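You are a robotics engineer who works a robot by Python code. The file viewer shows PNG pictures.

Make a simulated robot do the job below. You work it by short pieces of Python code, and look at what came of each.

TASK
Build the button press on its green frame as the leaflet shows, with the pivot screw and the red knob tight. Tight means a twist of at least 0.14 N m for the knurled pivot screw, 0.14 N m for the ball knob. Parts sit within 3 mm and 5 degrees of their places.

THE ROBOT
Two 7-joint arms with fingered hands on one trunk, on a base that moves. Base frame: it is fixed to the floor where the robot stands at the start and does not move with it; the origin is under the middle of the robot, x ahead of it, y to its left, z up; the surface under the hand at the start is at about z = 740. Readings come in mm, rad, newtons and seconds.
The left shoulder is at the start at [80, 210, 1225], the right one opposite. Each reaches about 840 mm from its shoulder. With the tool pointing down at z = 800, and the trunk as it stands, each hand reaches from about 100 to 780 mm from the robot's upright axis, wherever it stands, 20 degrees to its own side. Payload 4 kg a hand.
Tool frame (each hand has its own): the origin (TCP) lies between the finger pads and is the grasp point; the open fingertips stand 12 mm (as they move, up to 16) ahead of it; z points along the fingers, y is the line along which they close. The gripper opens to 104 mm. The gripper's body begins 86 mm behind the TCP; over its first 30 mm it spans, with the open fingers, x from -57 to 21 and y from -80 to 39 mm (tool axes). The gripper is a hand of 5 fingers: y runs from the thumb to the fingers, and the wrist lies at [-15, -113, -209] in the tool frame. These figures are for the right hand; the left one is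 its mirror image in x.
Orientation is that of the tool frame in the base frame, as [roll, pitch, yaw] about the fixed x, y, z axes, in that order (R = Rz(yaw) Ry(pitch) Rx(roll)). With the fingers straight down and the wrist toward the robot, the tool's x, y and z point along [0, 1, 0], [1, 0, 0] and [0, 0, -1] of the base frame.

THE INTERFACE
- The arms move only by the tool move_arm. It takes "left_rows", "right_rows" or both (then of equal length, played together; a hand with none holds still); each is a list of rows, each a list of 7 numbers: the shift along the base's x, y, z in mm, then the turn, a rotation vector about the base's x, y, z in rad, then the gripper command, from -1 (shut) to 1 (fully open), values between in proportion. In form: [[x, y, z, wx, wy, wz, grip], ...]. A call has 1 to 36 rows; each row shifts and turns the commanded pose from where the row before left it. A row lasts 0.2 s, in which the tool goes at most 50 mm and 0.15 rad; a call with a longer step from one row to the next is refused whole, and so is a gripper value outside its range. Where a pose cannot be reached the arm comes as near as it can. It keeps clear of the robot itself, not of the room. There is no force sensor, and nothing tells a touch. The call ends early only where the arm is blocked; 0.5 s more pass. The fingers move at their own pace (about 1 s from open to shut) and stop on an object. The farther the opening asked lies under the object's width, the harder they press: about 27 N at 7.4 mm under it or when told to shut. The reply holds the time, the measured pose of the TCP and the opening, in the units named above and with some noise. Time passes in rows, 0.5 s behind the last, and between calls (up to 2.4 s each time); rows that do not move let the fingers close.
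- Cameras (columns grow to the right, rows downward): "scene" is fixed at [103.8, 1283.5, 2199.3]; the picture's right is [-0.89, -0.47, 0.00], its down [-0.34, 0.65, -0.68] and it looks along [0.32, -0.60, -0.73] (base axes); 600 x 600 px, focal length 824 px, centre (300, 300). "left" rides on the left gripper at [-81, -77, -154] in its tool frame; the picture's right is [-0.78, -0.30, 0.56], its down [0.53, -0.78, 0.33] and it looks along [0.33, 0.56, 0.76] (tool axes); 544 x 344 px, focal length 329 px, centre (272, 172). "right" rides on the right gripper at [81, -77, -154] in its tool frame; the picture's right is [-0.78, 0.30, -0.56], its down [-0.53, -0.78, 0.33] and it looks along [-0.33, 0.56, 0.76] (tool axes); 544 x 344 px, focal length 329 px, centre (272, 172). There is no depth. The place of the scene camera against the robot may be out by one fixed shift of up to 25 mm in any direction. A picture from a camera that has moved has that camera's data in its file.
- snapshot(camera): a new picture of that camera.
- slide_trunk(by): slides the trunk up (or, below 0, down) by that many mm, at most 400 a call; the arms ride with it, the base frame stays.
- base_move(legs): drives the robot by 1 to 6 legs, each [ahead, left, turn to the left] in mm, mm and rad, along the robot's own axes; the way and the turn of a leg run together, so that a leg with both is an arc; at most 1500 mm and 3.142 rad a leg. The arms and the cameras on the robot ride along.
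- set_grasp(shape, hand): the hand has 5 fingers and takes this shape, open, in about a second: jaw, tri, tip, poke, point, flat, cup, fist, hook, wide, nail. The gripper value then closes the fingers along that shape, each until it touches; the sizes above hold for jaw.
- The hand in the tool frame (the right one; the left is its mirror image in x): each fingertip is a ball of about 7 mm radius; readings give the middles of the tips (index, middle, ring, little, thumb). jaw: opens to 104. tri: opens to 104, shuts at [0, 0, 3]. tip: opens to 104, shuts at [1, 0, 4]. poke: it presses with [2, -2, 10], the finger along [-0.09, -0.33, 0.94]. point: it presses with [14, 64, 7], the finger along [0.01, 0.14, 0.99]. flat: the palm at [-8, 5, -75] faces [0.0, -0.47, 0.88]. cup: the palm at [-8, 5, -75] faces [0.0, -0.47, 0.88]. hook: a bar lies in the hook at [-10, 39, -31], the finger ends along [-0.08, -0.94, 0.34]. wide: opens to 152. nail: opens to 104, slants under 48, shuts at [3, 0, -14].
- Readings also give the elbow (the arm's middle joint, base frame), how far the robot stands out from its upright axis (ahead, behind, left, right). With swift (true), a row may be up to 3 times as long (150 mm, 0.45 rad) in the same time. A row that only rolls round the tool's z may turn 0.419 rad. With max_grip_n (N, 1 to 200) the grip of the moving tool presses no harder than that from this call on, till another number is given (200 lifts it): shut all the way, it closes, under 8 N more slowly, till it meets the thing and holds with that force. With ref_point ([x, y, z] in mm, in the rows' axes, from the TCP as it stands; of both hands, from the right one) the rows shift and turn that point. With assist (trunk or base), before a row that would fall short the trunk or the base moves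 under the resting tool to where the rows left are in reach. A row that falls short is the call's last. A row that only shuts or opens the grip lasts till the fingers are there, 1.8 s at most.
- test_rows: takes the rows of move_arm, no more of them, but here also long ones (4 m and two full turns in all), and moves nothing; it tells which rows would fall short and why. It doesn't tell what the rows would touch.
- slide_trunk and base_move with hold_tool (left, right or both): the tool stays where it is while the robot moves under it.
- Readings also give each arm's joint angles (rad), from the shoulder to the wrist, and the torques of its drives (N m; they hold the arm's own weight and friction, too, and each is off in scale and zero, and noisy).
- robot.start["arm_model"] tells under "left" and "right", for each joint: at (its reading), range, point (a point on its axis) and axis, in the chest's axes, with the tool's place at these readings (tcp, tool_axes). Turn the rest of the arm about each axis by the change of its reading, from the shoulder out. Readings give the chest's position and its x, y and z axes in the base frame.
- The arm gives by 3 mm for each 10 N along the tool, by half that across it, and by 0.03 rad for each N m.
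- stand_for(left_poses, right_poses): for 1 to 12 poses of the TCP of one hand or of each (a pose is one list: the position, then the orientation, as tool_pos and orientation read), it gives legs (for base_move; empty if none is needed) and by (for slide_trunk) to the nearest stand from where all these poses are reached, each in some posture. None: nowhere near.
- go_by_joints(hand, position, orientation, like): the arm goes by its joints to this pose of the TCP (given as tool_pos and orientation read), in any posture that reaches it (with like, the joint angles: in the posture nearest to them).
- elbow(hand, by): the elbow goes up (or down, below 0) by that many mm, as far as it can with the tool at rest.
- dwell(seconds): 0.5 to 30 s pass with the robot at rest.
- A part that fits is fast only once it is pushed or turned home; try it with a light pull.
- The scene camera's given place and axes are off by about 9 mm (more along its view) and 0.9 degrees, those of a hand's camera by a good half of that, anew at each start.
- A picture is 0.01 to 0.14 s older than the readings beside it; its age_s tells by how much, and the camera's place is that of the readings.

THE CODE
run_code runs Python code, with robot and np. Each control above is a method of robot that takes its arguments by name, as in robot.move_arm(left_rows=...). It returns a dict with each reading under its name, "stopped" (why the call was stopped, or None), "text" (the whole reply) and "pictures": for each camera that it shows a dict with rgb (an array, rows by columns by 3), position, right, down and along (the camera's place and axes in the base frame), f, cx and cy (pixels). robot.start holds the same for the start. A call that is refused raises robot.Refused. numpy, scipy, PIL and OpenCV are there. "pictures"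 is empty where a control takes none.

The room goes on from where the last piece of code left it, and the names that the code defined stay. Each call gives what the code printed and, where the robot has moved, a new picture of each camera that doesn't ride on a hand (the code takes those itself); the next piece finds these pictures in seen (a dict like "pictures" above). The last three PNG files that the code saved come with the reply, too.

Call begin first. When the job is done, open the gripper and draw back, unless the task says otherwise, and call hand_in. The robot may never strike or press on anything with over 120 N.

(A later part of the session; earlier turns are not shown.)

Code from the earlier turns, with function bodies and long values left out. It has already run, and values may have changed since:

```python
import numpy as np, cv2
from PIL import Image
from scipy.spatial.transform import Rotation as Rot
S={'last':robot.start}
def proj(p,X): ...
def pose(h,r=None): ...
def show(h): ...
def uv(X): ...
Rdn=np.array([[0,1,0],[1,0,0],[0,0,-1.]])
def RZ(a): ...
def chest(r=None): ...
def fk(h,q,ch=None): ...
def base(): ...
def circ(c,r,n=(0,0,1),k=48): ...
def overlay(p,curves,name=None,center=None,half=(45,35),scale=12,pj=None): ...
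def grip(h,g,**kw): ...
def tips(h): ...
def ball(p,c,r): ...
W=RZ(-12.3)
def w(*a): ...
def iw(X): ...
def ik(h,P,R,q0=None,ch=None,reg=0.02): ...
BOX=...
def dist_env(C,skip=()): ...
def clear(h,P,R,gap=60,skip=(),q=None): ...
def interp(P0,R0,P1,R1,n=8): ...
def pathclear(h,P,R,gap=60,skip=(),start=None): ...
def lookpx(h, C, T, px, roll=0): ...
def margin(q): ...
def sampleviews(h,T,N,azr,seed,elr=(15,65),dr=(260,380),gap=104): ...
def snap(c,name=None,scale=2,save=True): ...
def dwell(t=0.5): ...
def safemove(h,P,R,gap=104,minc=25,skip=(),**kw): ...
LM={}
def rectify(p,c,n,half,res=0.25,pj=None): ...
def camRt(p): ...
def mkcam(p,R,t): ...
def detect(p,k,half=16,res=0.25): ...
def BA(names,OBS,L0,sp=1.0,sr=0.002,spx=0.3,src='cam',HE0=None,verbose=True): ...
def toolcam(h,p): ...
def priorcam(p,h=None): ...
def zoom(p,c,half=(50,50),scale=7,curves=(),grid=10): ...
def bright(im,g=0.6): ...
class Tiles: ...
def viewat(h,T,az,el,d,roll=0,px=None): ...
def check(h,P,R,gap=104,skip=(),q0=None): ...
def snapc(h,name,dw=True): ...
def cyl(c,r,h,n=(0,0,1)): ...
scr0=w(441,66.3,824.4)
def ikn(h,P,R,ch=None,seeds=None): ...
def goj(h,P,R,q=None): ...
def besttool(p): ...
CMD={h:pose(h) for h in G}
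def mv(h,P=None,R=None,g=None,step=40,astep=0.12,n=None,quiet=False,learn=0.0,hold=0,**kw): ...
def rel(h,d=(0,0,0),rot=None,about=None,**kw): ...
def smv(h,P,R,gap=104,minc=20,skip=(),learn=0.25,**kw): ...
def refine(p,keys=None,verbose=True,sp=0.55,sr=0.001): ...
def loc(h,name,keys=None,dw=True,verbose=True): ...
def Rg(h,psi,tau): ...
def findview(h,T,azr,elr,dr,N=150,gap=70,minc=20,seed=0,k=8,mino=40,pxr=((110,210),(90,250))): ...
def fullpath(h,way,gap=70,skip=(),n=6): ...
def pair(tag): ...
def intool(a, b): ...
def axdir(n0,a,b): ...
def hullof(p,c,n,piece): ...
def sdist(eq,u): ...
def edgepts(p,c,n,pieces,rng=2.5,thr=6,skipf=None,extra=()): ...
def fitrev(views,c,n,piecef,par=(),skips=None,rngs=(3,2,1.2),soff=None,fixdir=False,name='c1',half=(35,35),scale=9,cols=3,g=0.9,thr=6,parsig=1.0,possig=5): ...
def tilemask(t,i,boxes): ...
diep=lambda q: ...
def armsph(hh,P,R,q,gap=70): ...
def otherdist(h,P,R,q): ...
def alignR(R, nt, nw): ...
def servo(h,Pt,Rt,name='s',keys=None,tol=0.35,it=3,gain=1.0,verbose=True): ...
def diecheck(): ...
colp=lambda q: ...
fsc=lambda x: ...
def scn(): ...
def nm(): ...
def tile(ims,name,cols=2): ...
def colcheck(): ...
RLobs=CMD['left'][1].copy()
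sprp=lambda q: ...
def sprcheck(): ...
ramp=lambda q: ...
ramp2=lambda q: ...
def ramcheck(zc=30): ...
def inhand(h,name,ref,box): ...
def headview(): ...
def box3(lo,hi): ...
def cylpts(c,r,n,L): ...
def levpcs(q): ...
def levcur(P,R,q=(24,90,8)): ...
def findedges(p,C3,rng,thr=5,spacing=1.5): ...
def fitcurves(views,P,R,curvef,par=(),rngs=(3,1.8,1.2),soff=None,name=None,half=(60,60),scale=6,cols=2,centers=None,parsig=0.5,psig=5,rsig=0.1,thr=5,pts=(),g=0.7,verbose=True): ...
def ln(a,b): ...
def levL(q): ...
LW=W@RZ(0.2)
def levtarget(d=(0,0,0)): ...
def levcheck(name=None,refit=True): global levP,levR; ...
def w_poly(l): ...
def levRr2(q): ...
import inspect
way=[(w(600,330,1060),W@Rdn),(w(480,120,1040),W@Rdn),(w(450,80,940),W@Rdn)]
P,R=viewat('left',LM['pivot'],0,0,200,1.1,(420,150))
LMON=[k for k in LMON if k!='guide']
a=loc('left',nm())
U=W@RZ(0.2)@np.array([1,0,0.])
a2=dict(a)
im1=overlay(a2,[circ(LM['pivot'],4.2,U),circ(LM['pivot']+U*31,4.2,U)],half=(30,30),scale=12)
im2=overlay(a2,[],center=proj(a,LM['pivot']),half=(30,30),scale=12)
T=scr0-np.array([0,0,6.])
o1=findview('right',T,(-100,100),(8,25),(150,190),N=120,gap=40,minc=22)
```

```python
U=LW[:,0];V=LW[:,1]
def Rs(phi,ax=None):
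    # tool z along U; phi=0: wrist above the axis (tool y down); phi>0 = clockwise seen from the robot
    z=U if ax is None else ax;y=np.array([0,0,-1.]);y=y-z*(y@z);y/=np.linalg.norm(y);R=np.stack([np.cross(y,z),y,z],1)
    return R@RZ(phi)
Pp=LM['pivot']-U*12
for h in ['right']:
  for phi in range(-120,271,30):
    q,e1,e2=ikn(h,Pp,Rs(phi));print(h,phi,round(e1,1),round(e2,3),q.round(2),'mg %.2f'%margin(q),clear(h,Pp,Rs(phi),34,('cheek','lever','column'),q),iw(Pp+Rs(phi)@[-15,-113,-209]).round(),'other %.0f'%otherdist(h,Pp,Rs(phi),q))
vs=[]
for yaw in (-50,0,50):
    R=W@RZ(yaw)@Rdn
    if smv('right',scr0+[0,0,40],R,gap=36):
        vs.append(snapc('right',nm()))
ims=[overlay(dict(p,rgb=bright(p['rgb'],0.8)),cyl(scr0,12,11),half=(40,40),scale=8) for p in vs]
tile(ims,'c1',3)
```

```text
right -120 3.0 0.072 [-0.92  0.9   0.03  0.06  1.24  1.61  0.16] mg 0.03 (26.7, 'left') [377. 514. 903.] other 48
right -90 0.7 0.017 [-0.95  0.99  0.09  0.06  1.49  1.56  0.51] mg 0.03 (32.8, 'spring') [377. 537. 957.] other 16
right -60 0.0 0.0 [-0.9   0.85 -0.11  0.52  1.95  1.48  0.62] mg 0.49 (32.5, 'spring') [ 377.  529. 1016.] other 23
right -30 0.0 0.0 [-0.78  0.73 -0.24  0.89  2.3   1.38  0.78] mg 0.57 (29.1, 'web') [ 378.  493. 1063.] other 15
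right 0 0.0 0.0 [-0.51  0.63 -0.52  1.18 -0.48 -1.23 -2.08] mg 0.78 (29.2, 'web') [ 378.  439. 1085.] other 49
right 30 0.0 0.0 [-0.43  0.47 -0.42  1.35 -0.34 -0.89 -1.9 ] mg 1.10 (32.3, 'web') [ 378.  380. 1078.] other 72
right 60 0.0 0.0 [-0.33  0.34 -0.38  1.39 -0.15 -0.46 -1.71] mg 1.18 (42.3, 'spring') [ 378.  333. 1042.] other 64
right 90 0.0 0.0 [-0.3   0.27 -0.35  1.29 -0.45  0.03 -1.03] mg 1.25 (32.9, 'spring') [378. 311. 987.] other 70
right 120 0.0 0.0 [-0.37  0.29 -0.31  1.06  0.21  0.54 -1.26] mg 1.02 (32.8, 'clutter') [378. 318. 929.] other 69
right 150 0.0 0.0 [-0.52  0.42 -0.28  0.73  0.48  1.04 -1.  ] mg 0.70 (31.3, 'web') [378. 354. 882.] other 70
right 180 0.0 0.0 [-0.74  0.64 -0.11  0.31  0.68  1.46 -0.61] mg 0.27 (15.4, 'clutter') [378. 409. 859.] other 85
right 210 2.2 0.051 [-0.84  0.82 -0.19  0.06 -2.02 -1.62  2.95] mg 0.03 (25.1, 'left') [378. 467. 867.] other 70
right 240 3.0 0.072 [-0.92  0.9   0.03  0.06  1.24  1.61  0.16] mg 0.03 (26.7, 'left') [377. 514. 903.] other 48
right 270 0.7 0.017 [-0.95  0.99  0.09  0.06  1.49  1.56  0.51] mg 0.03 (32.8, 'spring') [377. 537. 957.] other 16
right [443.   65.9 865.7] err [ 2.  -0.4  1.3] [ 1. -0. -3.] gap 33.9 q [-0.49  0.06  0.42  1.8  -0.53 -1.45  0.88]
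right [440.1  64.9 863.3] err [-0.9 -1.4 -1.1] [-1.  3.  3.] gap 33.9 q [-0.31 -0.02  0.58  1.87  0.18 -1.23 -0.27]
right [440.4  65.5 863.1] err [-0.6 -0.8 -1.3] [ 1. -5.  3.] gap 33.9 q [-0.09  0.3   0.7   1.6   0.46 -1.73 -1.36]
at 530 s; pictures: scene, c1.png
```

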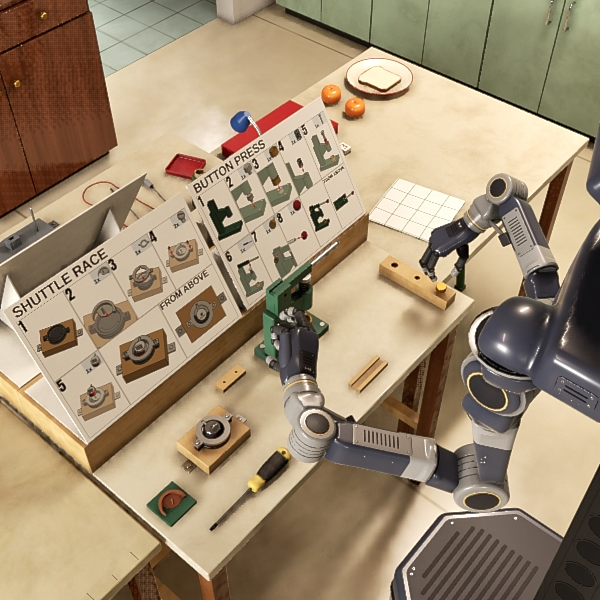

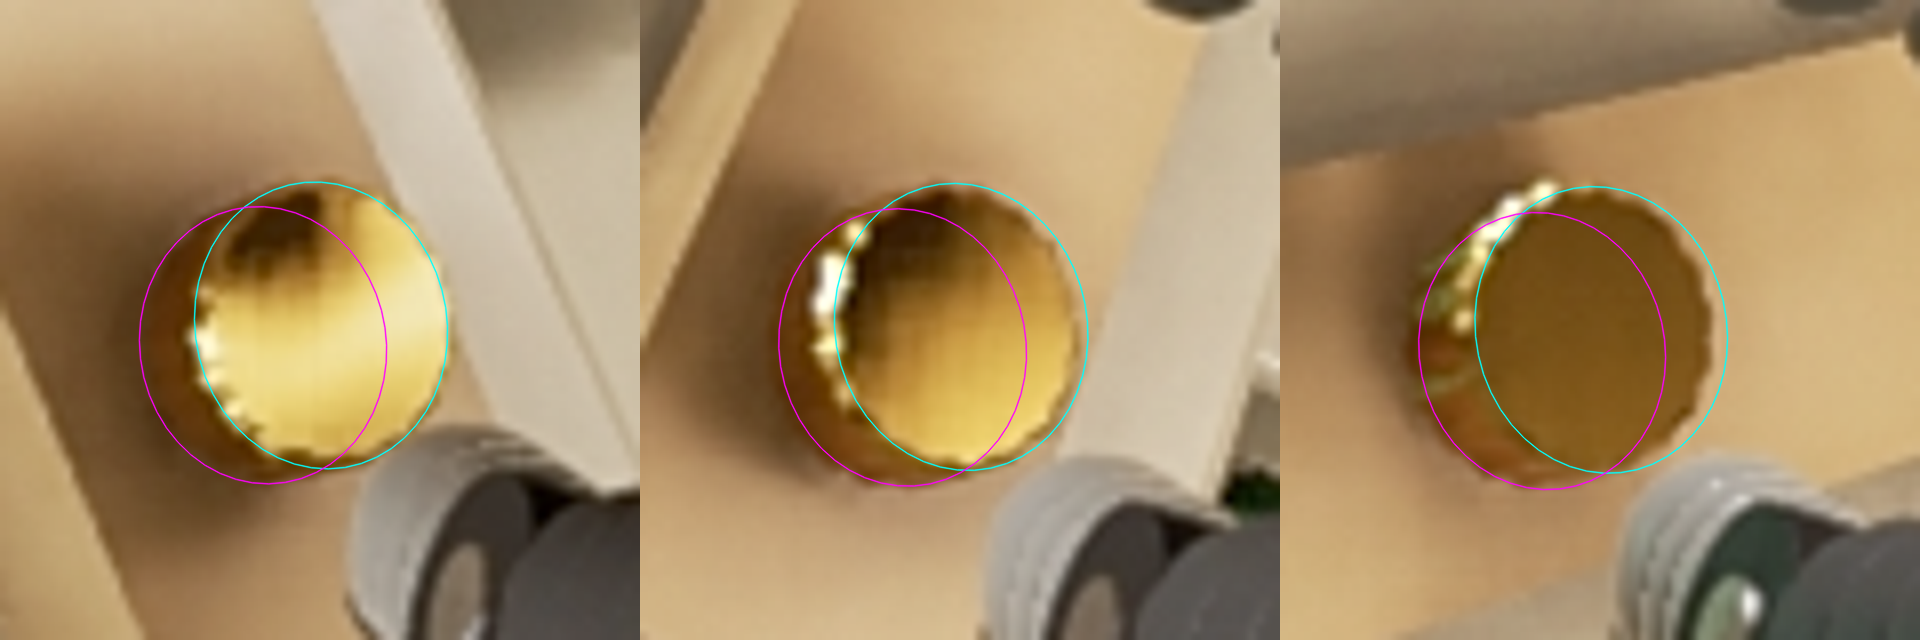

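```python
smv('right',scr0+[0,0,70],W@Rdn,gap=36)
P,R,q=o1[5][:3]
check('right',P,R,36)
P,R=viewat('right',T,75,14,165,-1.15,(130,200));q=check('right',P,R,36)
c,od=fullpath('right',[(P+[0,0,30],R),(P,R)],36)
if c>20:
    smv('right',P+[0,0,30],R,gap=36);smv('right',P,R,gap=36)
    vs.append(snapc('right',nm()))
    ims=[overlay(dict(p,rgb=bright(p['rgb'],0.7)),cyl(scr0,12,11),half=(40,40),scale=12) for p in vs[-1:]]+[overlay(dict(p,rgb=bright(p['rgb'],0.7)),[],center=proj(p,scr0),half=(40,40),scale=12) for p in vs[-1:]]
    tile(ims,'c2',2)
    c,n,par=fitrev(vs,scr0,[0,0,1],lambda p:[[(0,p[0]),(p[1],p[0])]],par=(11.8,11),fixdir=True,name='c1',half=(30,30),scale=8,cols=4)
    print(iw(c))
```

```text
right [440.5  65.7 895.4] err [-0.5 -0.6  1. ] [-1.  4. -1.] gap 33.9 q [-0.35  0.04  0.64  1.94  0.15 -1.35 -0.28]
[414.  42. 883.] ik 0.0 0.0 [-0.65  0.11  0.17  1.2  -1.59 -1.73  1.14] mg 0.28 (44.1, 'screw') path (44.1, 'screw') other 247
[402.  26. 870.] ik 0.0 0.0 [-0.8  -0.07  0.29  1.38 -1.52 -1.59  1.25] mg 0.41 (43.5, 'rack') path (43.5, 'rack') other 258
fullpath (43.5, 'rack') other 255 margin 0.42 [-0.67 -0.07  0.17  1.38 -1.53 -1.58  1.25]
right [401.1  25.  899.2] err [-0.9 -0.5 -1.1] [ 4. -2.  0.] gap 33.9 q [-0.63 -0.1   0.13  1.5  -1.53 -1.59  1.17]
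right [401.8  25.2 867.5] err [-0.2 -0.4 -2.8] [-1. -1. -2.] gap 33.9 q [-0.63 -0.08  0.13  1.38 -1.54 -1.59  1.27]
c [444.331 -28.68  824.951] n [ 0. -0.  1.] par [11.851 10.786] off [-0.2 -1.4 -0.8 -0.1 -1.   0.4  0.5  0. ]
[440.241  66.634 824.951]
at 536 s; pictures: scene, c2.png, c1.png
```

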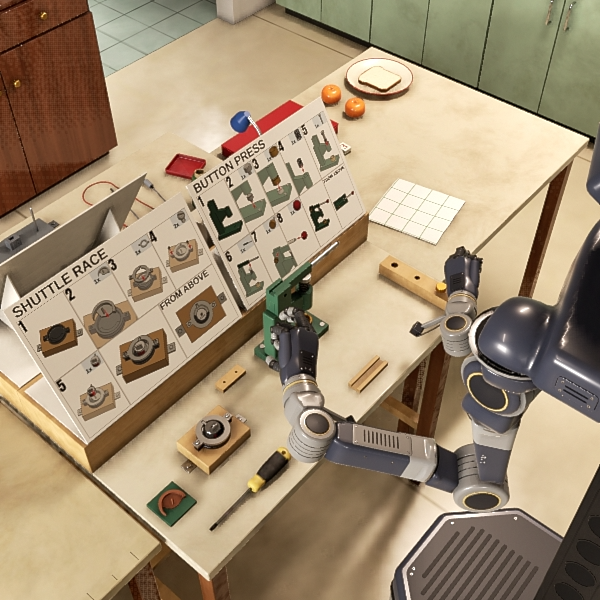

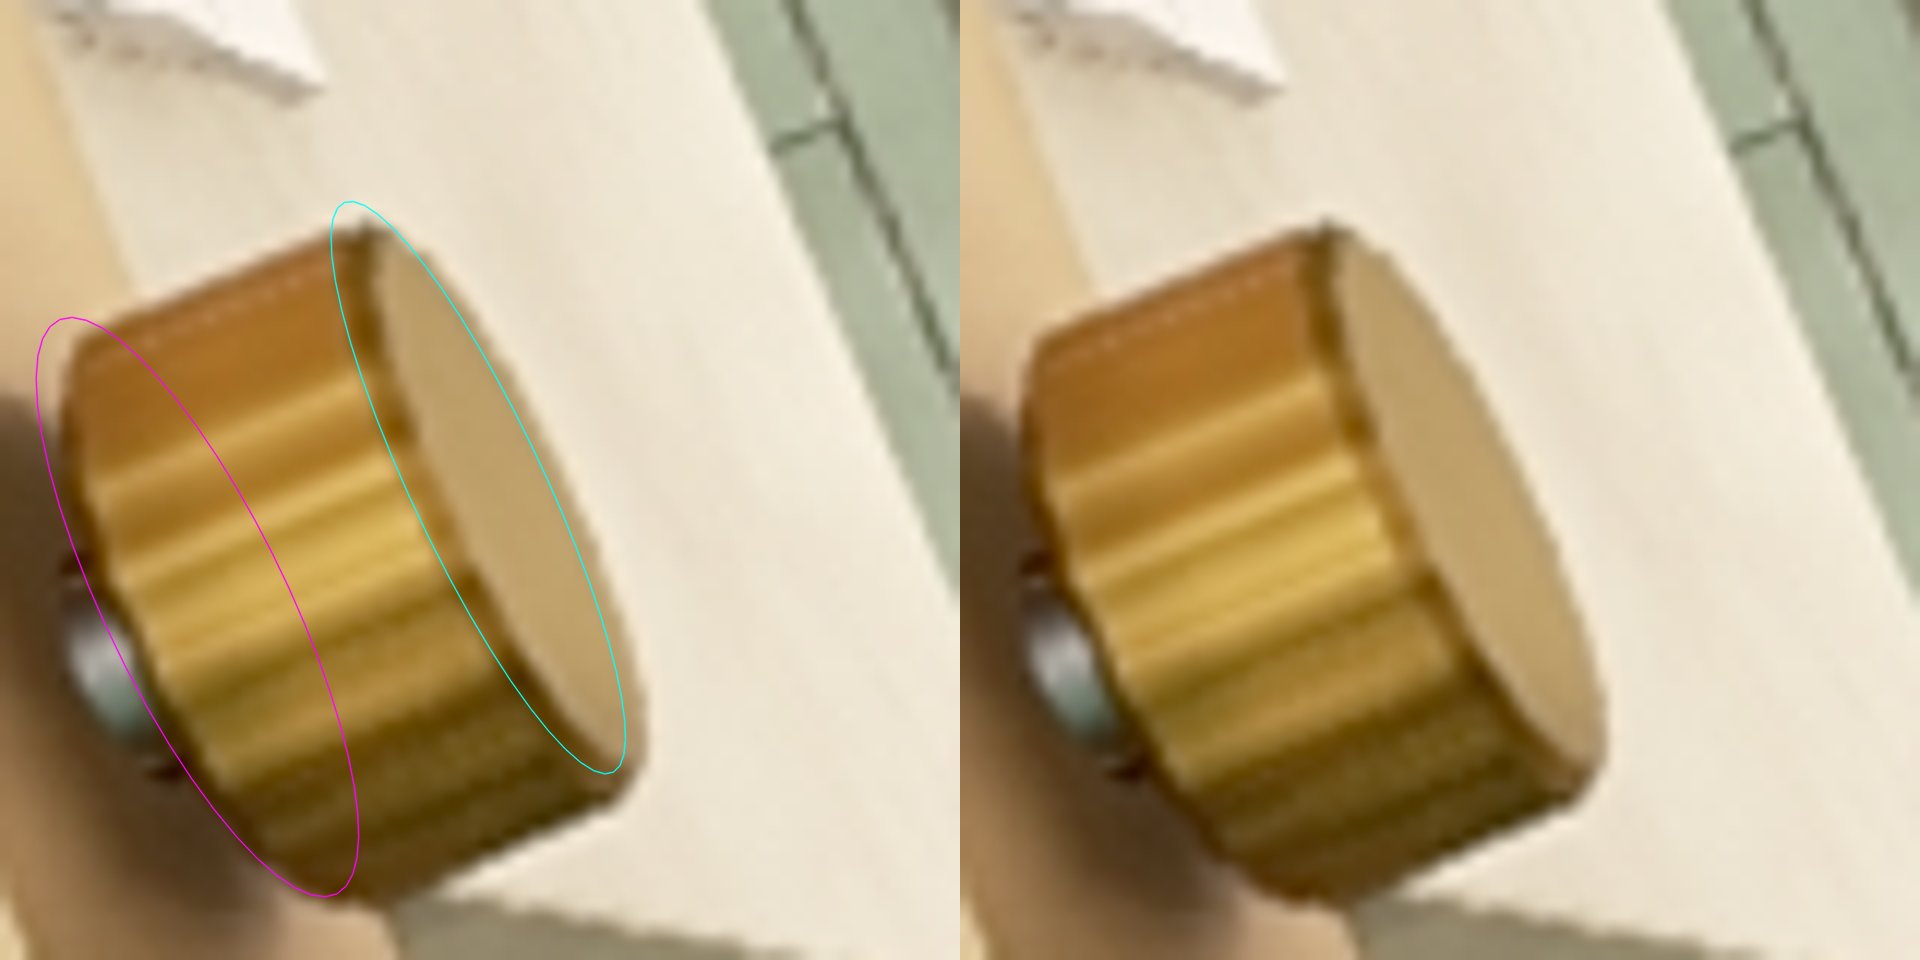

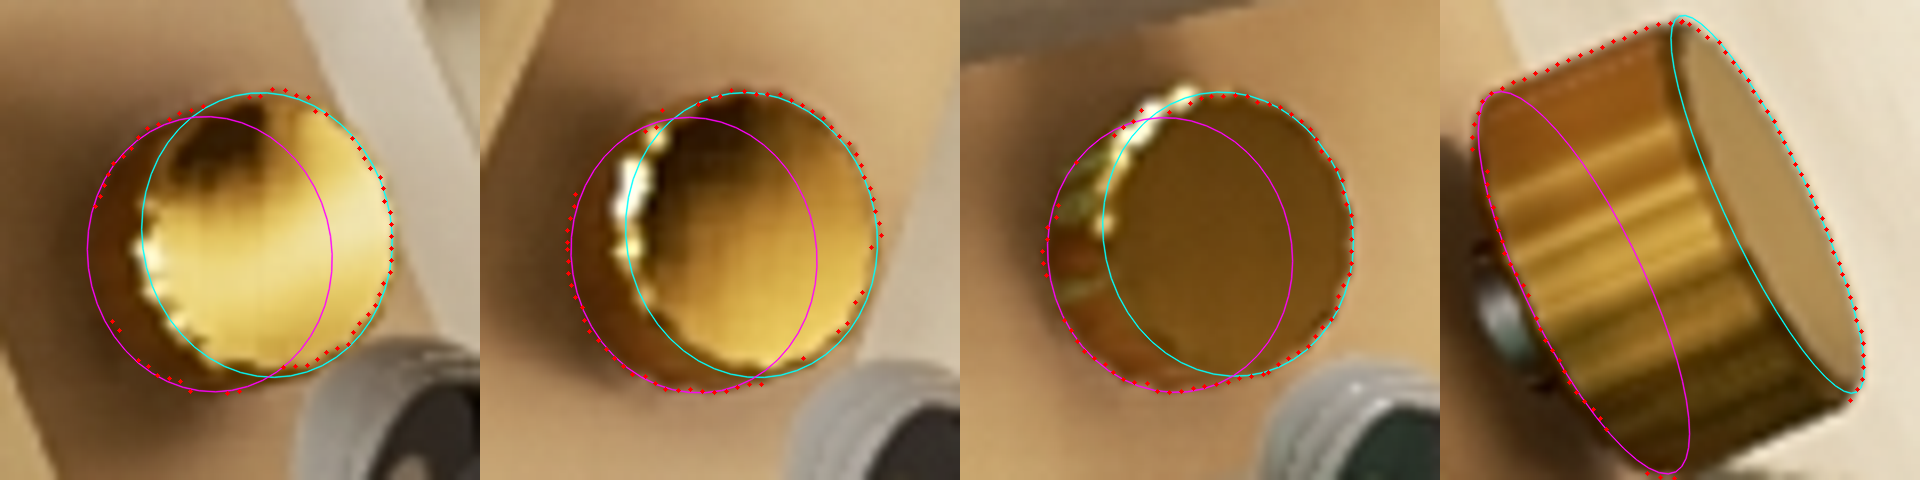

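```python
scr0=w(440.2,66.6,825.3)
P,R=CMD['right'];smv('right',P+[0,0,35],R,gap=36)
R0=W@Rdn
smv('right',scr0+[0,0,70],R0,gap=36)
if np.abs(np.array(S['last']['right_joint angles'])-[-0.35,0.04,0.64,1.94,0.15,-1.35,-0.28]).max()>0.5:print('posture odd')
Pg=scr0-R0@[0,0.5,0]+[0,0,-1.2]
mv('right',Pg+[0,0,20],R0,step=20,learn=0.25)
def avgpose(h,n=3):
    Ps=[];Rs_=[]
    for i in range(n):
        dwell(0.5);P,R=pose(h);Ps.append(P);Rs_.append(R)
    return np.mean(Ps,0),Rot.from_matrix(Rs_).mean().as_matrix()
def headfit(p,c0,n,name='c1',skips=None):
    return fitrev([p],c0,n,lambda q:[[(0,11.3),(0.7,12),(11.3,12),(12,11.3)]],par=(),fixdir=True,soff=[0.01],name=name,half=(40,40),scale=10,cols=1,skips=skips,possig=1.5)[0]
P,R=avgpose('right');print(iw(P-Pg))
p=snapc('right',nm());c=headfit(p,scr0,[0,0,1]);Pt,Rt=besttool(p);print('in tool',Rt.T@(c-Pt),iw(c))
```

```text
right [402.2  24.  905.5] err [ 0.3 -1.4  0.9] [ 3. -3.  2.] gap 33.9 q [-0.62 -0.1   0.13  1.52 -1.53 -1.58  1.14]
right [439.9  66.3 895.4] err [-0.3 -0.3  0.1] [1. 2. 1.] gap 33.9 q [-0.36  0.04  0.65  1.94  0.16 -1.35 -0.28]
right [441.   66.3 845.7] err [ 1.3 -0.3  1.6] [ 1.  2. -1.] gap 33.9 q [-0.38 -0.04  0.62  1.82  0.18 -1.16 -0.26]
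[ 1.122 -0.269 21.6  ]
c [443.586 -29.439 824.821] n [0. 0. 1.] par [] off [0. 0.]
in tool [-1.111 -0.358 20.33 ] [439.676  65.734 824.821]
at 544 s; pictures: scene, c1.png
```

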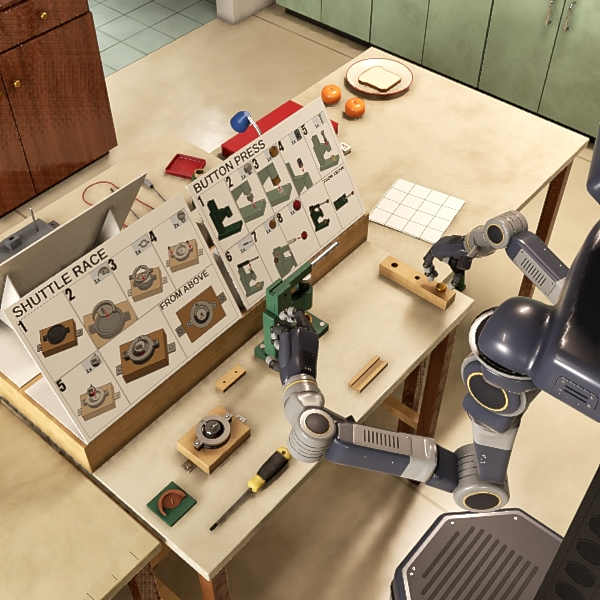

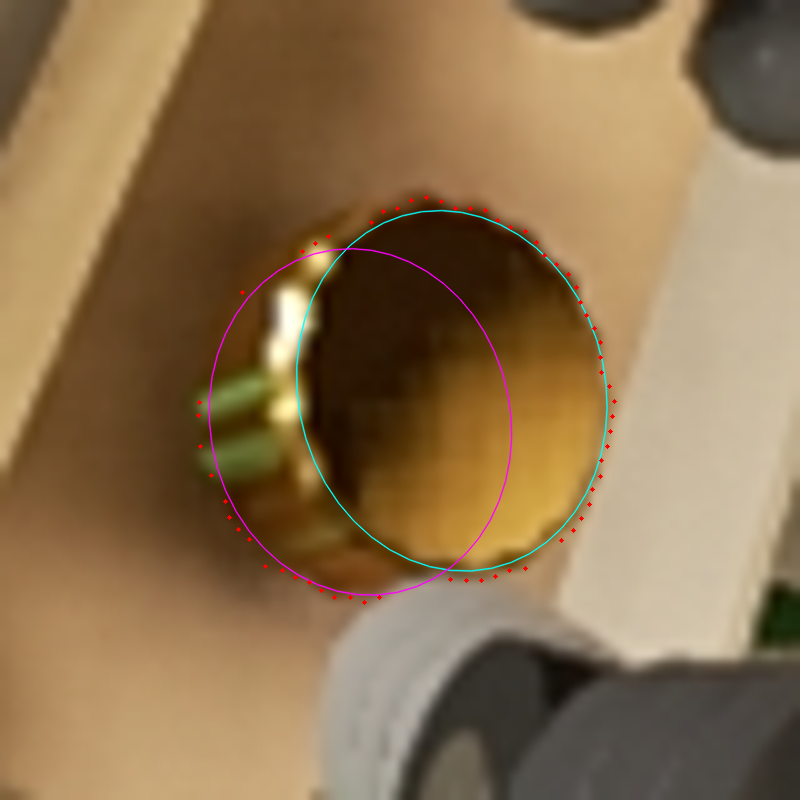

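```python
rel('right',(-0.9,-0.6,-21.0),step=10,hold=1)
P,R=avgpose('right');print(iw(P-Pg))
p=snapc('right',nm());c=headfit(p,scr0,[0,0,1]);Pt,Rt=besttool(p);print('in tool',Rt.T@(c-Pt),iw(c))
```

```text
right [440.1  64.2 823.2] err [ 1.  -1.7 -0.3] [ 1.  1. -1.] gap 33.9 q [-0.37 -0.07  0.62  1.76  0.2  -1.08 -0.26]
[ 0.545 -2.476 -0.7  ]
c [444.493 -30.129 823.287] n [0. 0. 1.] par [] off [0. 0.]
in tool [1.297 0.843 0.937] [440.709  65.253 823.287]
at 547 s; pictures: scene, c1.png
```

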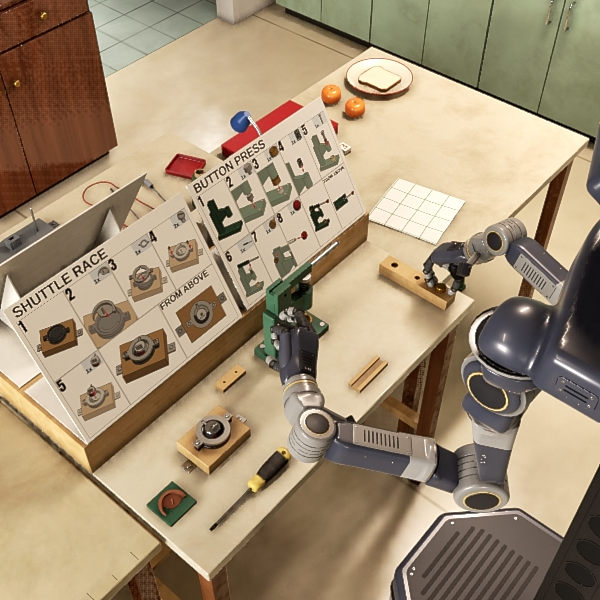

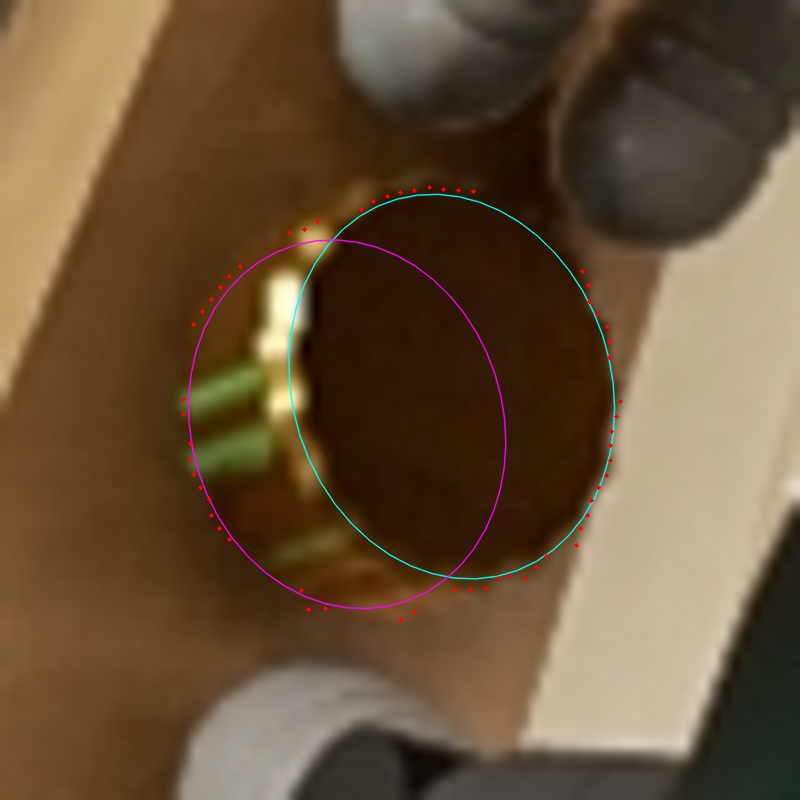

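```python
rel('right',(-0.5,2.2,0.3),step=10,hold=1)
P,R=avgpose('right');print(iw(P-Pg))
def headintool(z=825.3):
    p=snapc('right',nm());c=headfit(p,scr0,[0,0,1]);Pt,Rt=besttool(p);o=p['position'];c=o+(c-o)*(z-o[2])/(c[2]-o[2]);print('in tool',Rt.T@(c-Pt),iw(c));return Rt.T@(c-Pt)
e=headintool()
if abs(e[0])<0.9 and abs(e[1]-0.5)<1.0:
    grip('right',-1,max_grip_n=8);dwell(0.5);show('right');print(tips('right'))
    grip('right',-1,max_grip_n=20);dwell(0.5);show('right');print(tips('right'))
    headintool()
```

```text
right [438.5  67.1 824.6] err [-0.2 -1.   0.8] [-1.  1. -1.] gap 33.9 q [-0.38 -0.08  0.61  1.78  0.19 -1.08 -0.25]
[-1.056  0.484  0.4  ]
c [444.335 -30.215 824.348] n [0. 0. 1.] par [] off [0. 0.]
in tool [-0.423  1.435 -0.913] [440.108  65.625 825.3  ]
right pos [442.8, -27.9, 824.4] ori [-3.14, 0.001, 1.355] gap 19.7 q [-0.377, -0.075, 0.607, 1.773, 0.194, -1.082, -0.248] t 551.5
[[  8.1  15.6   4.1]
 [ -8.8  16.2   2.3]
 [-24.2  -7.3 -64.4]
 [-36.7  -7.  -68.8]
 [  0.3 -15.9   3.2]]
right pos [442.8, -27.9, 824.3] ori [-3.14, 0.001, 1.355] gap 17.8 q [-0.377, -0.075, 0.607, 1.773, 0.194, -1.082, -0.248] t 552.5
[[  9.2  13.3   2.8]
 [ -8.8  16.2   2.3]
 [-24.7  -4.1 -65.2]
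 [-37.   -5.4 -69.5]
 [  0.  -15.1   2.6]]
c [443.985 -30.72  824.298] n [-0. -0.  1.] par [] off [0. 0.]
in tool [-1.034  1.116 -0.908] [439.852  65.086 825.3  ]
at 553 s; pictures: scene, c1.png
```

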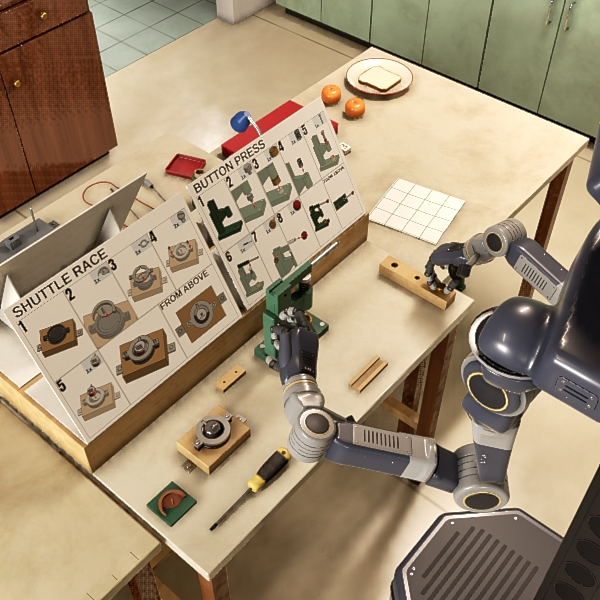

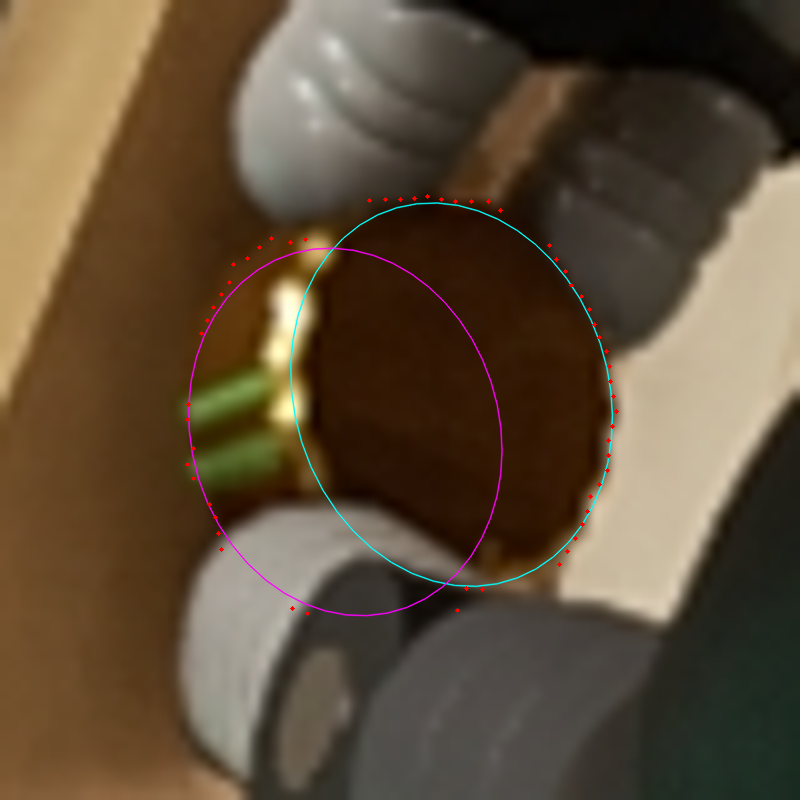

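```python
rel('right',(0,0,15),step=4)
rel('right',(0,0,20),step=5)
p1=snapc('right',nm())
rel('right',(0,0,35),step=8)
p2=snapc('right',nm());print(tips('right'))
def tcam(p):return toolcam(p['hand'],p)
ims=[overlay(dict(tcam(p),rgb=bright(p['rgb'],0.7)),cyl([-1,1.1,-0.9],12,12,(0,0,-1))+cyl([-1,1.1,11],4,30,(0,0,-1)),center=proj(tcam(p),[0,0,15]),half=(55,45),scale=8) for p in (p1,p2)]
tile(ims,'c1')
```

```text
right [439.5  65.4 838.8] err [ 0.8 -2.7  0. ] [-1.  1. -1.] gap 16.8 q [-0.37 -0.06  0.62  1.81  0.19 -1.14 -0.26]
right [439.5  65.7 860.9] err [ 0.9 -2.4  2.1] [-1.  1. -1.] gap 16.3 q [-0.36 -0.03  0.62  1.86  0.18 -1.21 -0.26]
right [441.8  67.4 894.7] err [ 3.2 -0.8  0.9] [-1.  0. -1.] gap 16.4 q [-0.35  0.03  0.62  1.94  0.15 -1.34 -0.27]
[[  8.2  13.6   4.5]
 [ -8.1  16.4   3. ]
 [-24.7  -4.1 -65.2]
 [-37.   -5.4 -69.5]
 [  0.  -15.3   3.2]]
at 558 s; pictures: scene, c1.png
```

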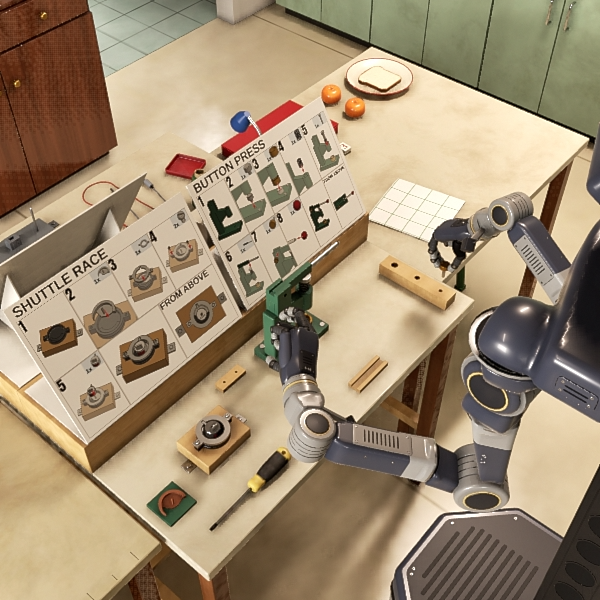

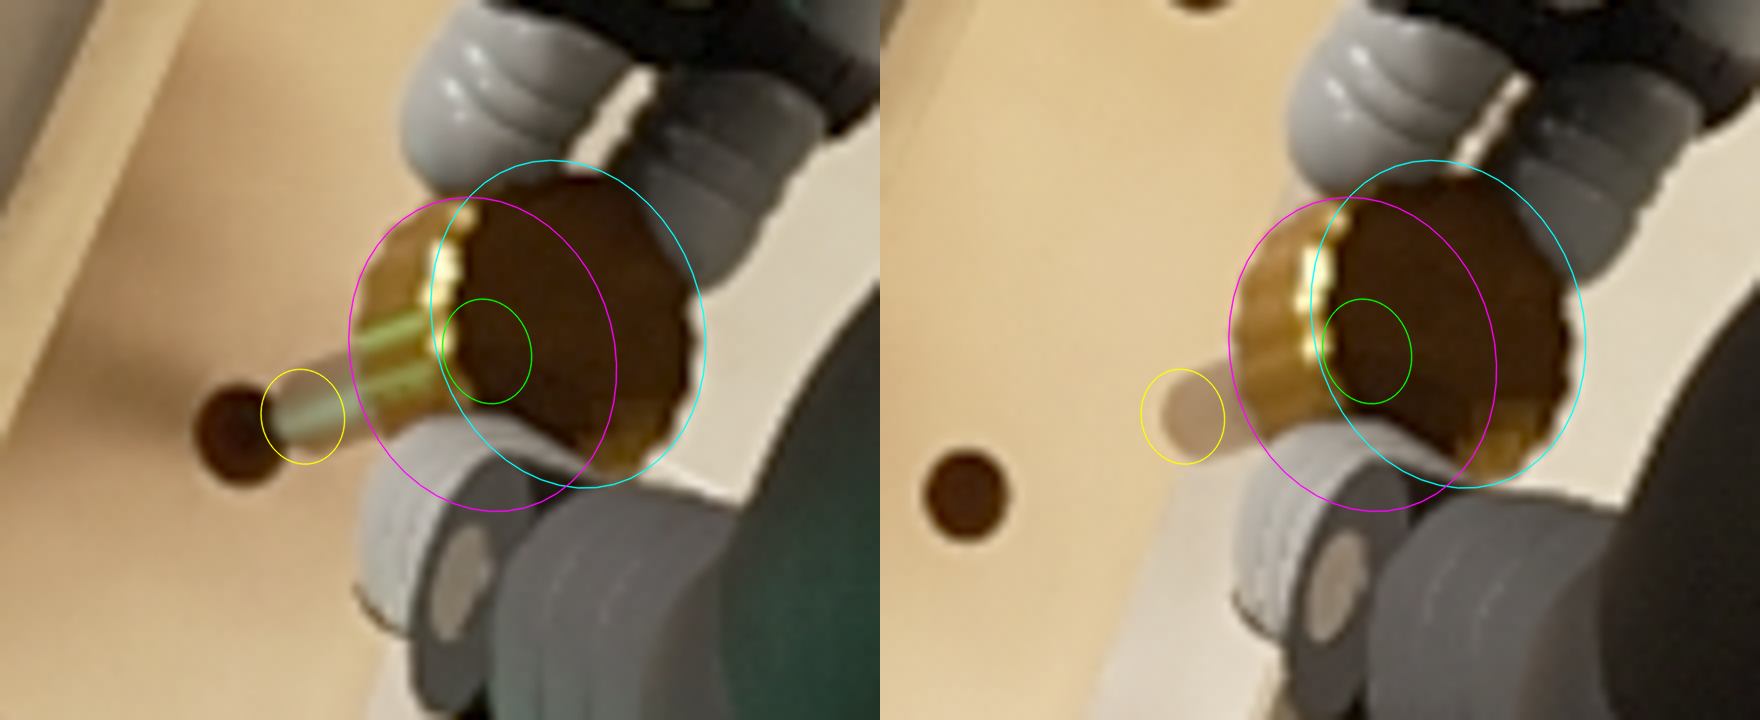

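```python
c0,A0=chest();print(iw(c0))
def sweep(h,P,Rf,phis,ch,q0=None,verbose=False):
    mid=len(phis)//2;q,e1,e2=ikn(h,P,Rf(phis[mid]),ch) if q0 is None else ik(h,P,Rf(phis[mid]),q0,ch);res={phis[mid]:(q,e1,e2)}
    for rng in (phis[mid+1:],phis[:mid][::-1]):
        qq=q
        for ph in rng:
            qq,e1,e2=ik(h,P,Rf(ph),qq,ch);res[ph]=(qq,e1,e2)
    return res
phis=list(range(-120,181,15))
for du,dv in [(0,0),(0,150),(0,250),(0,330),(-60,250),(40,250)]:
    ch=(c0+w(du,dv,0),A0);res=sweep('right',Pp,Rs,phis,ch)
    print(du,dv)
    for ph in phis[::2]:
        q,e1,e2=res[ph];print('   ',ph,round(e1,1),q.round(2),'mg %.2f'%margin(q),'elbow',iw(fk('right',q,ch)[2][3]).round())
```

```text
[  -1.881  330.178 1269.6  ]
0 0
    -120 3.0 [-0.88  0.92 -1.14  0.06 -0.74 -1.64 -2.97] mg 0.03 elbow [ 239.  288. 1082.]
    -90 0.7 [-0.92  1.   -0.78  0.06 -0.8  -1.59 -2.62] mg 0.03 elbow [ 236.  305. 1096.]
    -60 0.0 [-0.75  0.9  -0.71  0.53 -0.7  -1.59 -2.45] mg 0.42 elbow [ 250.  262. 1071.]
    -30 0.0 [-0.62  0.77 -0.61  0.9  -0.61 -1.46 -2.27] mg 0.55 elbow [ 244.  225. 1044.]
    0 0.0 [-0.52  0.63 -0.51  1.18 -0.49 -1.23 -2.08] mg 0.78 elbow [ 222.  191. 1017.]
    30 0.0 [-0.43  0.47 -0.42  1.35 -0.34 -0.89 -1.9 ] mg 1.10 elbow [189. 162. 994.]
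    60 0.0 [-0.36  0.34 -0.34  1.39 -0.14 -0.46 -1.74] mg 1.17 elbow [154. 142. 980.]
    90 0.0 [-0.24  0.28 -0.42  1.29  0.09  0.03 -1.55] mg 1.25 elbow [140. 127. 976.]
    120 0.0 [-0.3   0.3  -0.42  1.06  0.28  0.54 -1.3 ] mg 1.03 elbow [146. 132. 978.]
    150 0.0 [-0.48  0.42 -0.36  0.74  0.53  1.04 -1.02] mg 0.70 elbow [173. 162. 988.]
    180 0.0 [-0.71  0.64 -0.23  0.31  0.78  1.47 -0.62] mg 0.28 elbow [ 202.  223. 1018.]
0 150
    -120 0.0 [-0.13  0.86 -1.88  0.82 -0.54 -1.92 -2.97] mg 0.03 elbow [ 308.  281. 1079.]
    -90 0.0 [-0.33  0.48 -0.7   0.98 -1.26 -1.55 -2.95] mg 0.06 elbow [199. 298. 997.]
    -60 0.0 [-0.33  0.45 -0.58  1.2  -1.02 -1.46 -2.76] mg 0.24 elbow [188. 297. 992.]
    -30 0.0 [-0.29  0.39 -0.47  1.42 -0.75 -1.31 -2.61] mg 0.39 elbow [171. 289. 985.]
    0 0.0 [-0.22  0.3  -0.36  1.59 -0.42 -1.1  -2.5 ] mg 0.51 elbow [147. 278. 978.]
    30 0.0 [-0.13  0.21 -0.26  1.66  0.01 -0.84 -2.47] mg 0.53 elbow [119. 270. 972.]
    60 0.0 [-0.02  0.13 -0.21  1.62  0.65 -0.59 -2.65] mg 0.35 elbow [ 94. 266. 970.]
    90 0.8 [ 0.85  0.18 -1.14  1.51  1.57 -0.36 -2.97] mg 0.03 elbow [ 92. 223. 973.]
    120 3.2 [-1.26  0.35  1.52  1.4   1.57 -0.87 -2.97] mg 0.03 elbow [ 88. 372. 987.]
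    150 3.1 [-1.13  0.71  1.96  1.16  1.57 -1.31 -2.97] mg 0.03 elbow [ 145.  460. 1048.]
    180 0.1 [-0.96  0.9   2.29  0.86  1.57 -1.58 -2.97] mg 0.03 elbow [ 204.  477. 1095.]
0 250
    -120 0.0 [ 0.3   0.84 -2.01  1.06 -0.74 -1.86 -2.97] mg 0.03 elbow [ 288.  284. 1075.]
    -90 0.0 [ 0.3   0.39 -1.18  1.24 -1.23 -1.43 -2.97] mg 0.03 elbow [172. 320. 989.]
    -60 0.0 [-0.17  0.23 -0.39  1.44 -1.12 -1.18 -2.93] mg 0.07 elbow [126. 370. 973.]
    -30 0.0 [-0.13  0.21 -0.3   1.61 -0.7  -1.1  -2.87] mg 0.13 elbow [119. 369. 972.]
    0 0.0 [-0.05  0.18 -0.2   1.72 -0.21 -1.   -2.85] mg 0.15 elbow [109. 367. 971.]
    30 0.0 [ 0.06  0.14 -0.1   1.73  0.36 -0.9  -2.9 ] mg 0.10 elbow [ 98. 366. 970.]
    60 0.0 [ 0.6   0.12 -0.53  1.64  0.99 -0.8  -2.97] mg 0.03 elbow [ 86. 349. 970.]
    90 1.4 [ 1.09  0.17 -1.04  1.52  1.57 -0.7  -2.97] mg 0.03 elbow [ 80. 325. 972.]
    120 2.0 [-0.92  0.34  1.5   1.34  1.57 -1.17 -2.97] mg 0.03 elbow [120. 460. 987.]
    150 0.0 [-0.89  0.6   1.86  1.09  1.66 -1.44 -2.97] mg 0.03 elbow [ 169.  516. 1025.]
    180 0.0 [-0.92  0.7   2.01  0.97  1.84 -1.44 -2.75] mg 0.25 elbow [ 182.  539. 1046.]
0 330
    -120 4.4 [ 0.09  1.22 -2.54  1.12 -2.83  1.96  0.64] mg 0.03 elbow [ 360.  412. 1181.]
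    -90 1.2 [ 0.19  1.33 -2.54  1.34 -2.83  1.79  1.03] mg 0.03 elbow [ 363.  382. 1213.]
    -60 0.0 [ 0.28  1.49 -2.54  1.54 -2.78  1.52  1.44] mg 0.03 elbow [ 361.  356. 1261.]
    -30 0.0 [ 0.4   1.65 -2.54  1.69 -2.8   1.16  1.85] mg 0.03 elbow [ 346.  324. 1309.]
    0 1.3 [ 1.01  1.2  -1.92  1.75 -2.83  0.85  1.26] mg 0.03 elbow [ 209.  199. 1168.]
    30 0.0 [ 0.21  0.16  0.02  1.71 -2.55  1.02 -0.05] mg 0.31 elbow [104. 444. 970.]
    60 0.0 [ 0.27  0.17  0.12  1.57 -2.05  1.07 -0.04] mg 0.81 elbow [107. 443. 971.]
    90 0.0 [ 0.27  0.18  0.19  1.38 -1.6   1.11 -0.01] mg 0.90 elbow [109. 444. 971.]
    120 0.0 [ 0.22  0.18  0.24  1.19 -1.16  1.14  0.04] mg 0.87 elbow [110. 447. 971.]
    150 0.0 [ 0.1   0.17  0.27  1.04 -0.71  1.14  0.11] mg 0.87 elbow [108. 451. 971.]
    180 0.0 [-0.08  0.16  0.27  0.97 -0.2   1.1   0.18] mg 0.90 elbow [103. 457. 970.]
-60 250
    -120 0.0 [ 0.19  0.79 -1.71  0.81 -0.89 -1.63 -2.97] mg 0.03 elbow [ 224.  310. 1061.]
    -90 0.0 [-0.1   0.44 -0.57  1.01 -1.4  -1.23 -2.95] mg 0.05 elbow [130. 370. 991.]
    -60 0.0 [-0.12  0.42 -0.44  1.21 -1.05 -1.14 -2.89] mg 0.12 elbow [121. 374. 988.]
    -30 0.0 [-0.1   0.39 -0.32  1.39 -0.64 -1.05 -2.85] mg 0.15 elbow [113. 373. 985.]
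    0 0.0 [-0.04  0.36 -0.2   1.5  -0.16 -0.96 -2.86] mg 0.15 elbow [104. 368. 982.]
    30 0.0 [ 0.05  0.33 -0.11  1.51  0.38 -0.87 -2.91] mg 0.09 elbow [ 94. 363. 979.]
    60 0.0 [ 0.36  0.32 -0.33  1.42  1.02 -0.75 -2.97] mg 0.03 elbow [ 84. 337. 979.]
    90 1.6 [ 0.52  0.32 -0.5   1.31  1.57 -0.68 -2.97] mg 0.03 elbow [ 78. 322. 979.]
    120 2.6 [-0.49  0.41  1.    1.15  1.57 -1.07 -2.97] mg 0.03 elbow [105. 435. 990.]
    150 1.5 [-0.62  0.66  1.62  0.9   1.57 -1.35 -2.97] mg 0.03 elbow [ 153.  493. 1033.]
    180 0.0 [-0.64  0.74  1.81  0.71  1.77 -1.41 -2.86] mg 0.14 elbow [ 169.  508. 1051.]
40 250
    -120 0.5 [ 0.36  0.83 -2.13  1.19 -0.74 -1.98 -2.97] mg 0.03 elbow [ 323.  273. 1075.]
    -90 0.0 [ 0.53  0.37 -1.51  1.36 -1.2  -1.55 -2.97] mg 0.03 elbow [198. 297. 990.]
    -60 0.0 [-0.2   0.11 -0.38  1.56 -1.17 -1.21 -2.93] mg 0.07 elbow [130. 365. 969.]
    -30 0.0 [-0.16  0.08 -0.31  1.74 -0.74 -1.12 -2.86] mg 0.14 elbow [123. 364. 969.]
    0 0.0 [-0.06  0.05 -0.21  1.86 -0.24 -1.01 -2.84] mg 0.16 elbow [110. 365. 969.]
    30 0.0 [ 0.05  0.01 -0.1   1.87  0.35 -0.91 -2.91] mg 0.09 elbow [ 98. 368. 969.]
    60 0.0 [-1.18 -0.08  1.25  1.77  1.   -0.79 -2.97] mg 0.03 elbow [ 86. 347. 971.]
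    90 1.4 [-1.23 -0.15  1.3   1.65  1.57 -0.71 -2.97] mg 0.03 elbow [ 80. 327. 974.]
    120 1.9 [ 1.84 -0.3  -1.27  1.46  1.62 -1.19 -2.97] mg 0.03 elbow [122. 466. 985.]
    150 0.7 [ 1.84 -0.37 -1.24  1.24  2.03 -1.24 -2.97] mg 0.03 elbow [127. 484. 992.]
    180 0.0 [ 1.84 -0.46 -1.23  1.11  2.33 -1.25 -2.83] mg 0.03 elbow [ 134.  508. 1004.]
at 558 s; pictures: none, as the robot has not moved
```

```python
print('U' in globals(), U, V)
U3=LW[:,0].copy();V3=LW[:,1].copy()
U=W[:2,0].copy();V=W[:2,1].copy()   # drive() uses the 2-D room axes
def Rs(phi,ax=None):
    z=U3 if ax is None else ax;y=np.array([0,0,-1.]);y=y-z*(y@z);y/=np.linalg.norm(y);R=np.stack([np.cross(y,z),y,z],1)
    return R@RZ(phi)
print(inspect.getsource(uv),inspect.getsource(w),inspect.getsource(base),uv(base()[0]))
BOX['clutter']=([414,297,776],[446,408,792]);BOX.pop('screw',None)
phis=list(range(0,361,15))
for du,dv in [(-60,330),(-60,290)]:
    ch=(c0+w(du,dv,0),A0);res=sweep('right',Pp,Rs,phis,ch,q0=[-0.08,0.3,0.27,0.97,-0.2,1.1,0.18])
    print(du,dv)
    for ph in phis[::2]:
        q,e1,e2=res[ph];print('   ',ph,round(e1,1),q.round(2),'mg %.2f'%margin(q),'elbow',iw(fk('right',q,ch)[2][3]).round(),clear('right',Pp,Rs(ph),34,('cheek','lever','column','spring','web','guide')))
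```

```text
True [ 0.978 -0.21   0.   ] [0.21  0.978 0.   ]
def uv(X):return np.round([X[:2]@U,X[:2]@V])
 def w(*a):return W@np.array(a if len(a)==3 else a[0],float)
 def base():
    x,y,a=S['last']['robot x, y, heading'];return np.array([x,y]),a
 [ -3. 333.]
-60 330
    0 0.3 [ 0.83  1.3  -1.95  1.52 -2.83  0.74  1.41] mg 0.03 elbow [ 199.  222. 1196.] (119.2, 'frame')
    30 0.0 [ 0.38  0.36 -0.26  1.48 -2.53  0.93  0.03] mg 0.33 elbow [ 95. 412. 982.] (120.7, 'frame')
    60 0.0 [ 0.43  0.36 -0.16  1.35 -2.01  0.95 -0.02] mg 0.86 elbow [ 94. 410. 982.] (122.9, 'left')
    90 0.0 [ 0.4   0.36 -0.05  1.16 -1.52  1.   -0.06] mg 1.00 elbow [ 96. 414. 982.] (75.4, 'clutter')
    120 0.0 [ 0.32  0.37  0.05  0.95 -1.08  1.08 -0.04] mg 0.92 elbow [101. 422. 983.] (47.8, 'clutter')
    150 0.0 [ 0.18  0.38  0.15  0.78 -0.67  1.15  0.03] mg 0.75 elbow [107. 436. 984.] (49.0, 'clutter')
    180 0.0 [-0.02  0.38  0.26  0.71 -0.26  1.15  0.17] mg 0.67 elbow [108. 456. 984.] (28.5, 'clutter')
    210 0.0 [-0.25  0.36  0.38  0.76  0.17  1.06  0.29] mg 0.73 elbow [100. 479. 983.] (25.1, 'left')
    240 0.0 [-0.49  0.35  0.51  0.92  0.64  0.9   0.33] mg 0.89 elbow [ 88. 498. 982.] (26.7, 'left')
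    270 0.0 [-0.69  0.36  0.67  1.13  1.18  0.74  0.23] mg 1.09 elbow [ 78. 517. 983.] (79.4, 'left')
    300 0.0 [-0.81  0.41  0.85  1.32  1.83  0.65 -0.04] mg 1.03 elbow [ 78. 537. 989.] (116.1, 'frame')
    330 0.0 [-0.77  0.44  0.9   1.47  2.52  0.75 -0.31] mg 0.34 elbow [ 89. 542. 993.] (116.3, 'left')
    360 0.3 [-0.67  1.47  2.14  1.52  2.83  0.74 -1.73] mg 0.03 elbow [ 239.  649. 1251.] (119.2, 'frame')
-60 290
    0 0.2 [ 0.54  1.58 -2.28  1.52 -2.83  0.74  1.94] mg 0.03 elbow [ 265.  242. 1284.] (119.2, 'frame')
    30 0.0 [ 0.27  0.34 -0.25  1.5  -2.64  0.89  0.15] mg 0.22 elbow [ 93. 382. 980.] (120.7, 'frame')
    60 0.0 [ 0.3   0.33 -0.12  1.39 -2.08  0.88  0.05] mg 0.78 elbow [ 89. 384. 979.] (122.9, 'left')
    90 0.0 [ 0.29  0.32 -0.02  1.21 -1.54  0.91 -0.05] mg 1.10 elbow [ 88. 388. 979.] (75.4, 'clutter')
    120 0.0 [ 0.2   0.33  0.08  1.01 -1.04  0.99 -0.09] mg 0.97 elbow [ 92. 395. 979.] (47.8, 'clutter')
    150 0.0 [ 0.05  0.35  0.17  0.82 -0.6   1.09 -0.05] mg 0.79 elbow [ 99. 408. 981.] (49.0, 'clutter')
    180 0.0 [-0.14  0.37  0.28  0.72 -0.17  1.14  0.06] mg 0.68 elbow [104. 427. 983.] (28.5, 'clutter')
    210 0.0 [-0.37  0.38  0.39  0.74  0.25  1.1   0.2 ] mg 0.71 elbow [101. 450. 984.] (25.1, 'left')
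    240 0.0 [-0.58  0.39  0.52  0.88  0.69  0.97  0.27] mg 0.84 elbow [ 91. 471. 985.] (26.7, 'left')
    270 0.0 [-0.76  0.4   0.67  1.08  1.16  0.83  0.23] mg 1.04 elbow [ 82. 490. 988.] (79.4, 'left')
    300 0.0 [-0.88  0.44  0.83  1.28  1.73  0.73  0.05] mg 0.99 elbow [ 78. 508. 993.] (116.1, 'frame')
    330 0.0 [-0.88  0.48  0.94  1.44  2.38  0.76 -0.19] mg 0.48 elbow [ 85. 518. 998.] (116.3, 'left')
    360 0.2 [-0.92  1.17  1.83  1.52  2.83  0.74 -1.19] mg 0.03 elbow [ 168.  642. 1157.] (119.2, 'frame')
at 558 s; pictures: none, as the robot has not moved
```

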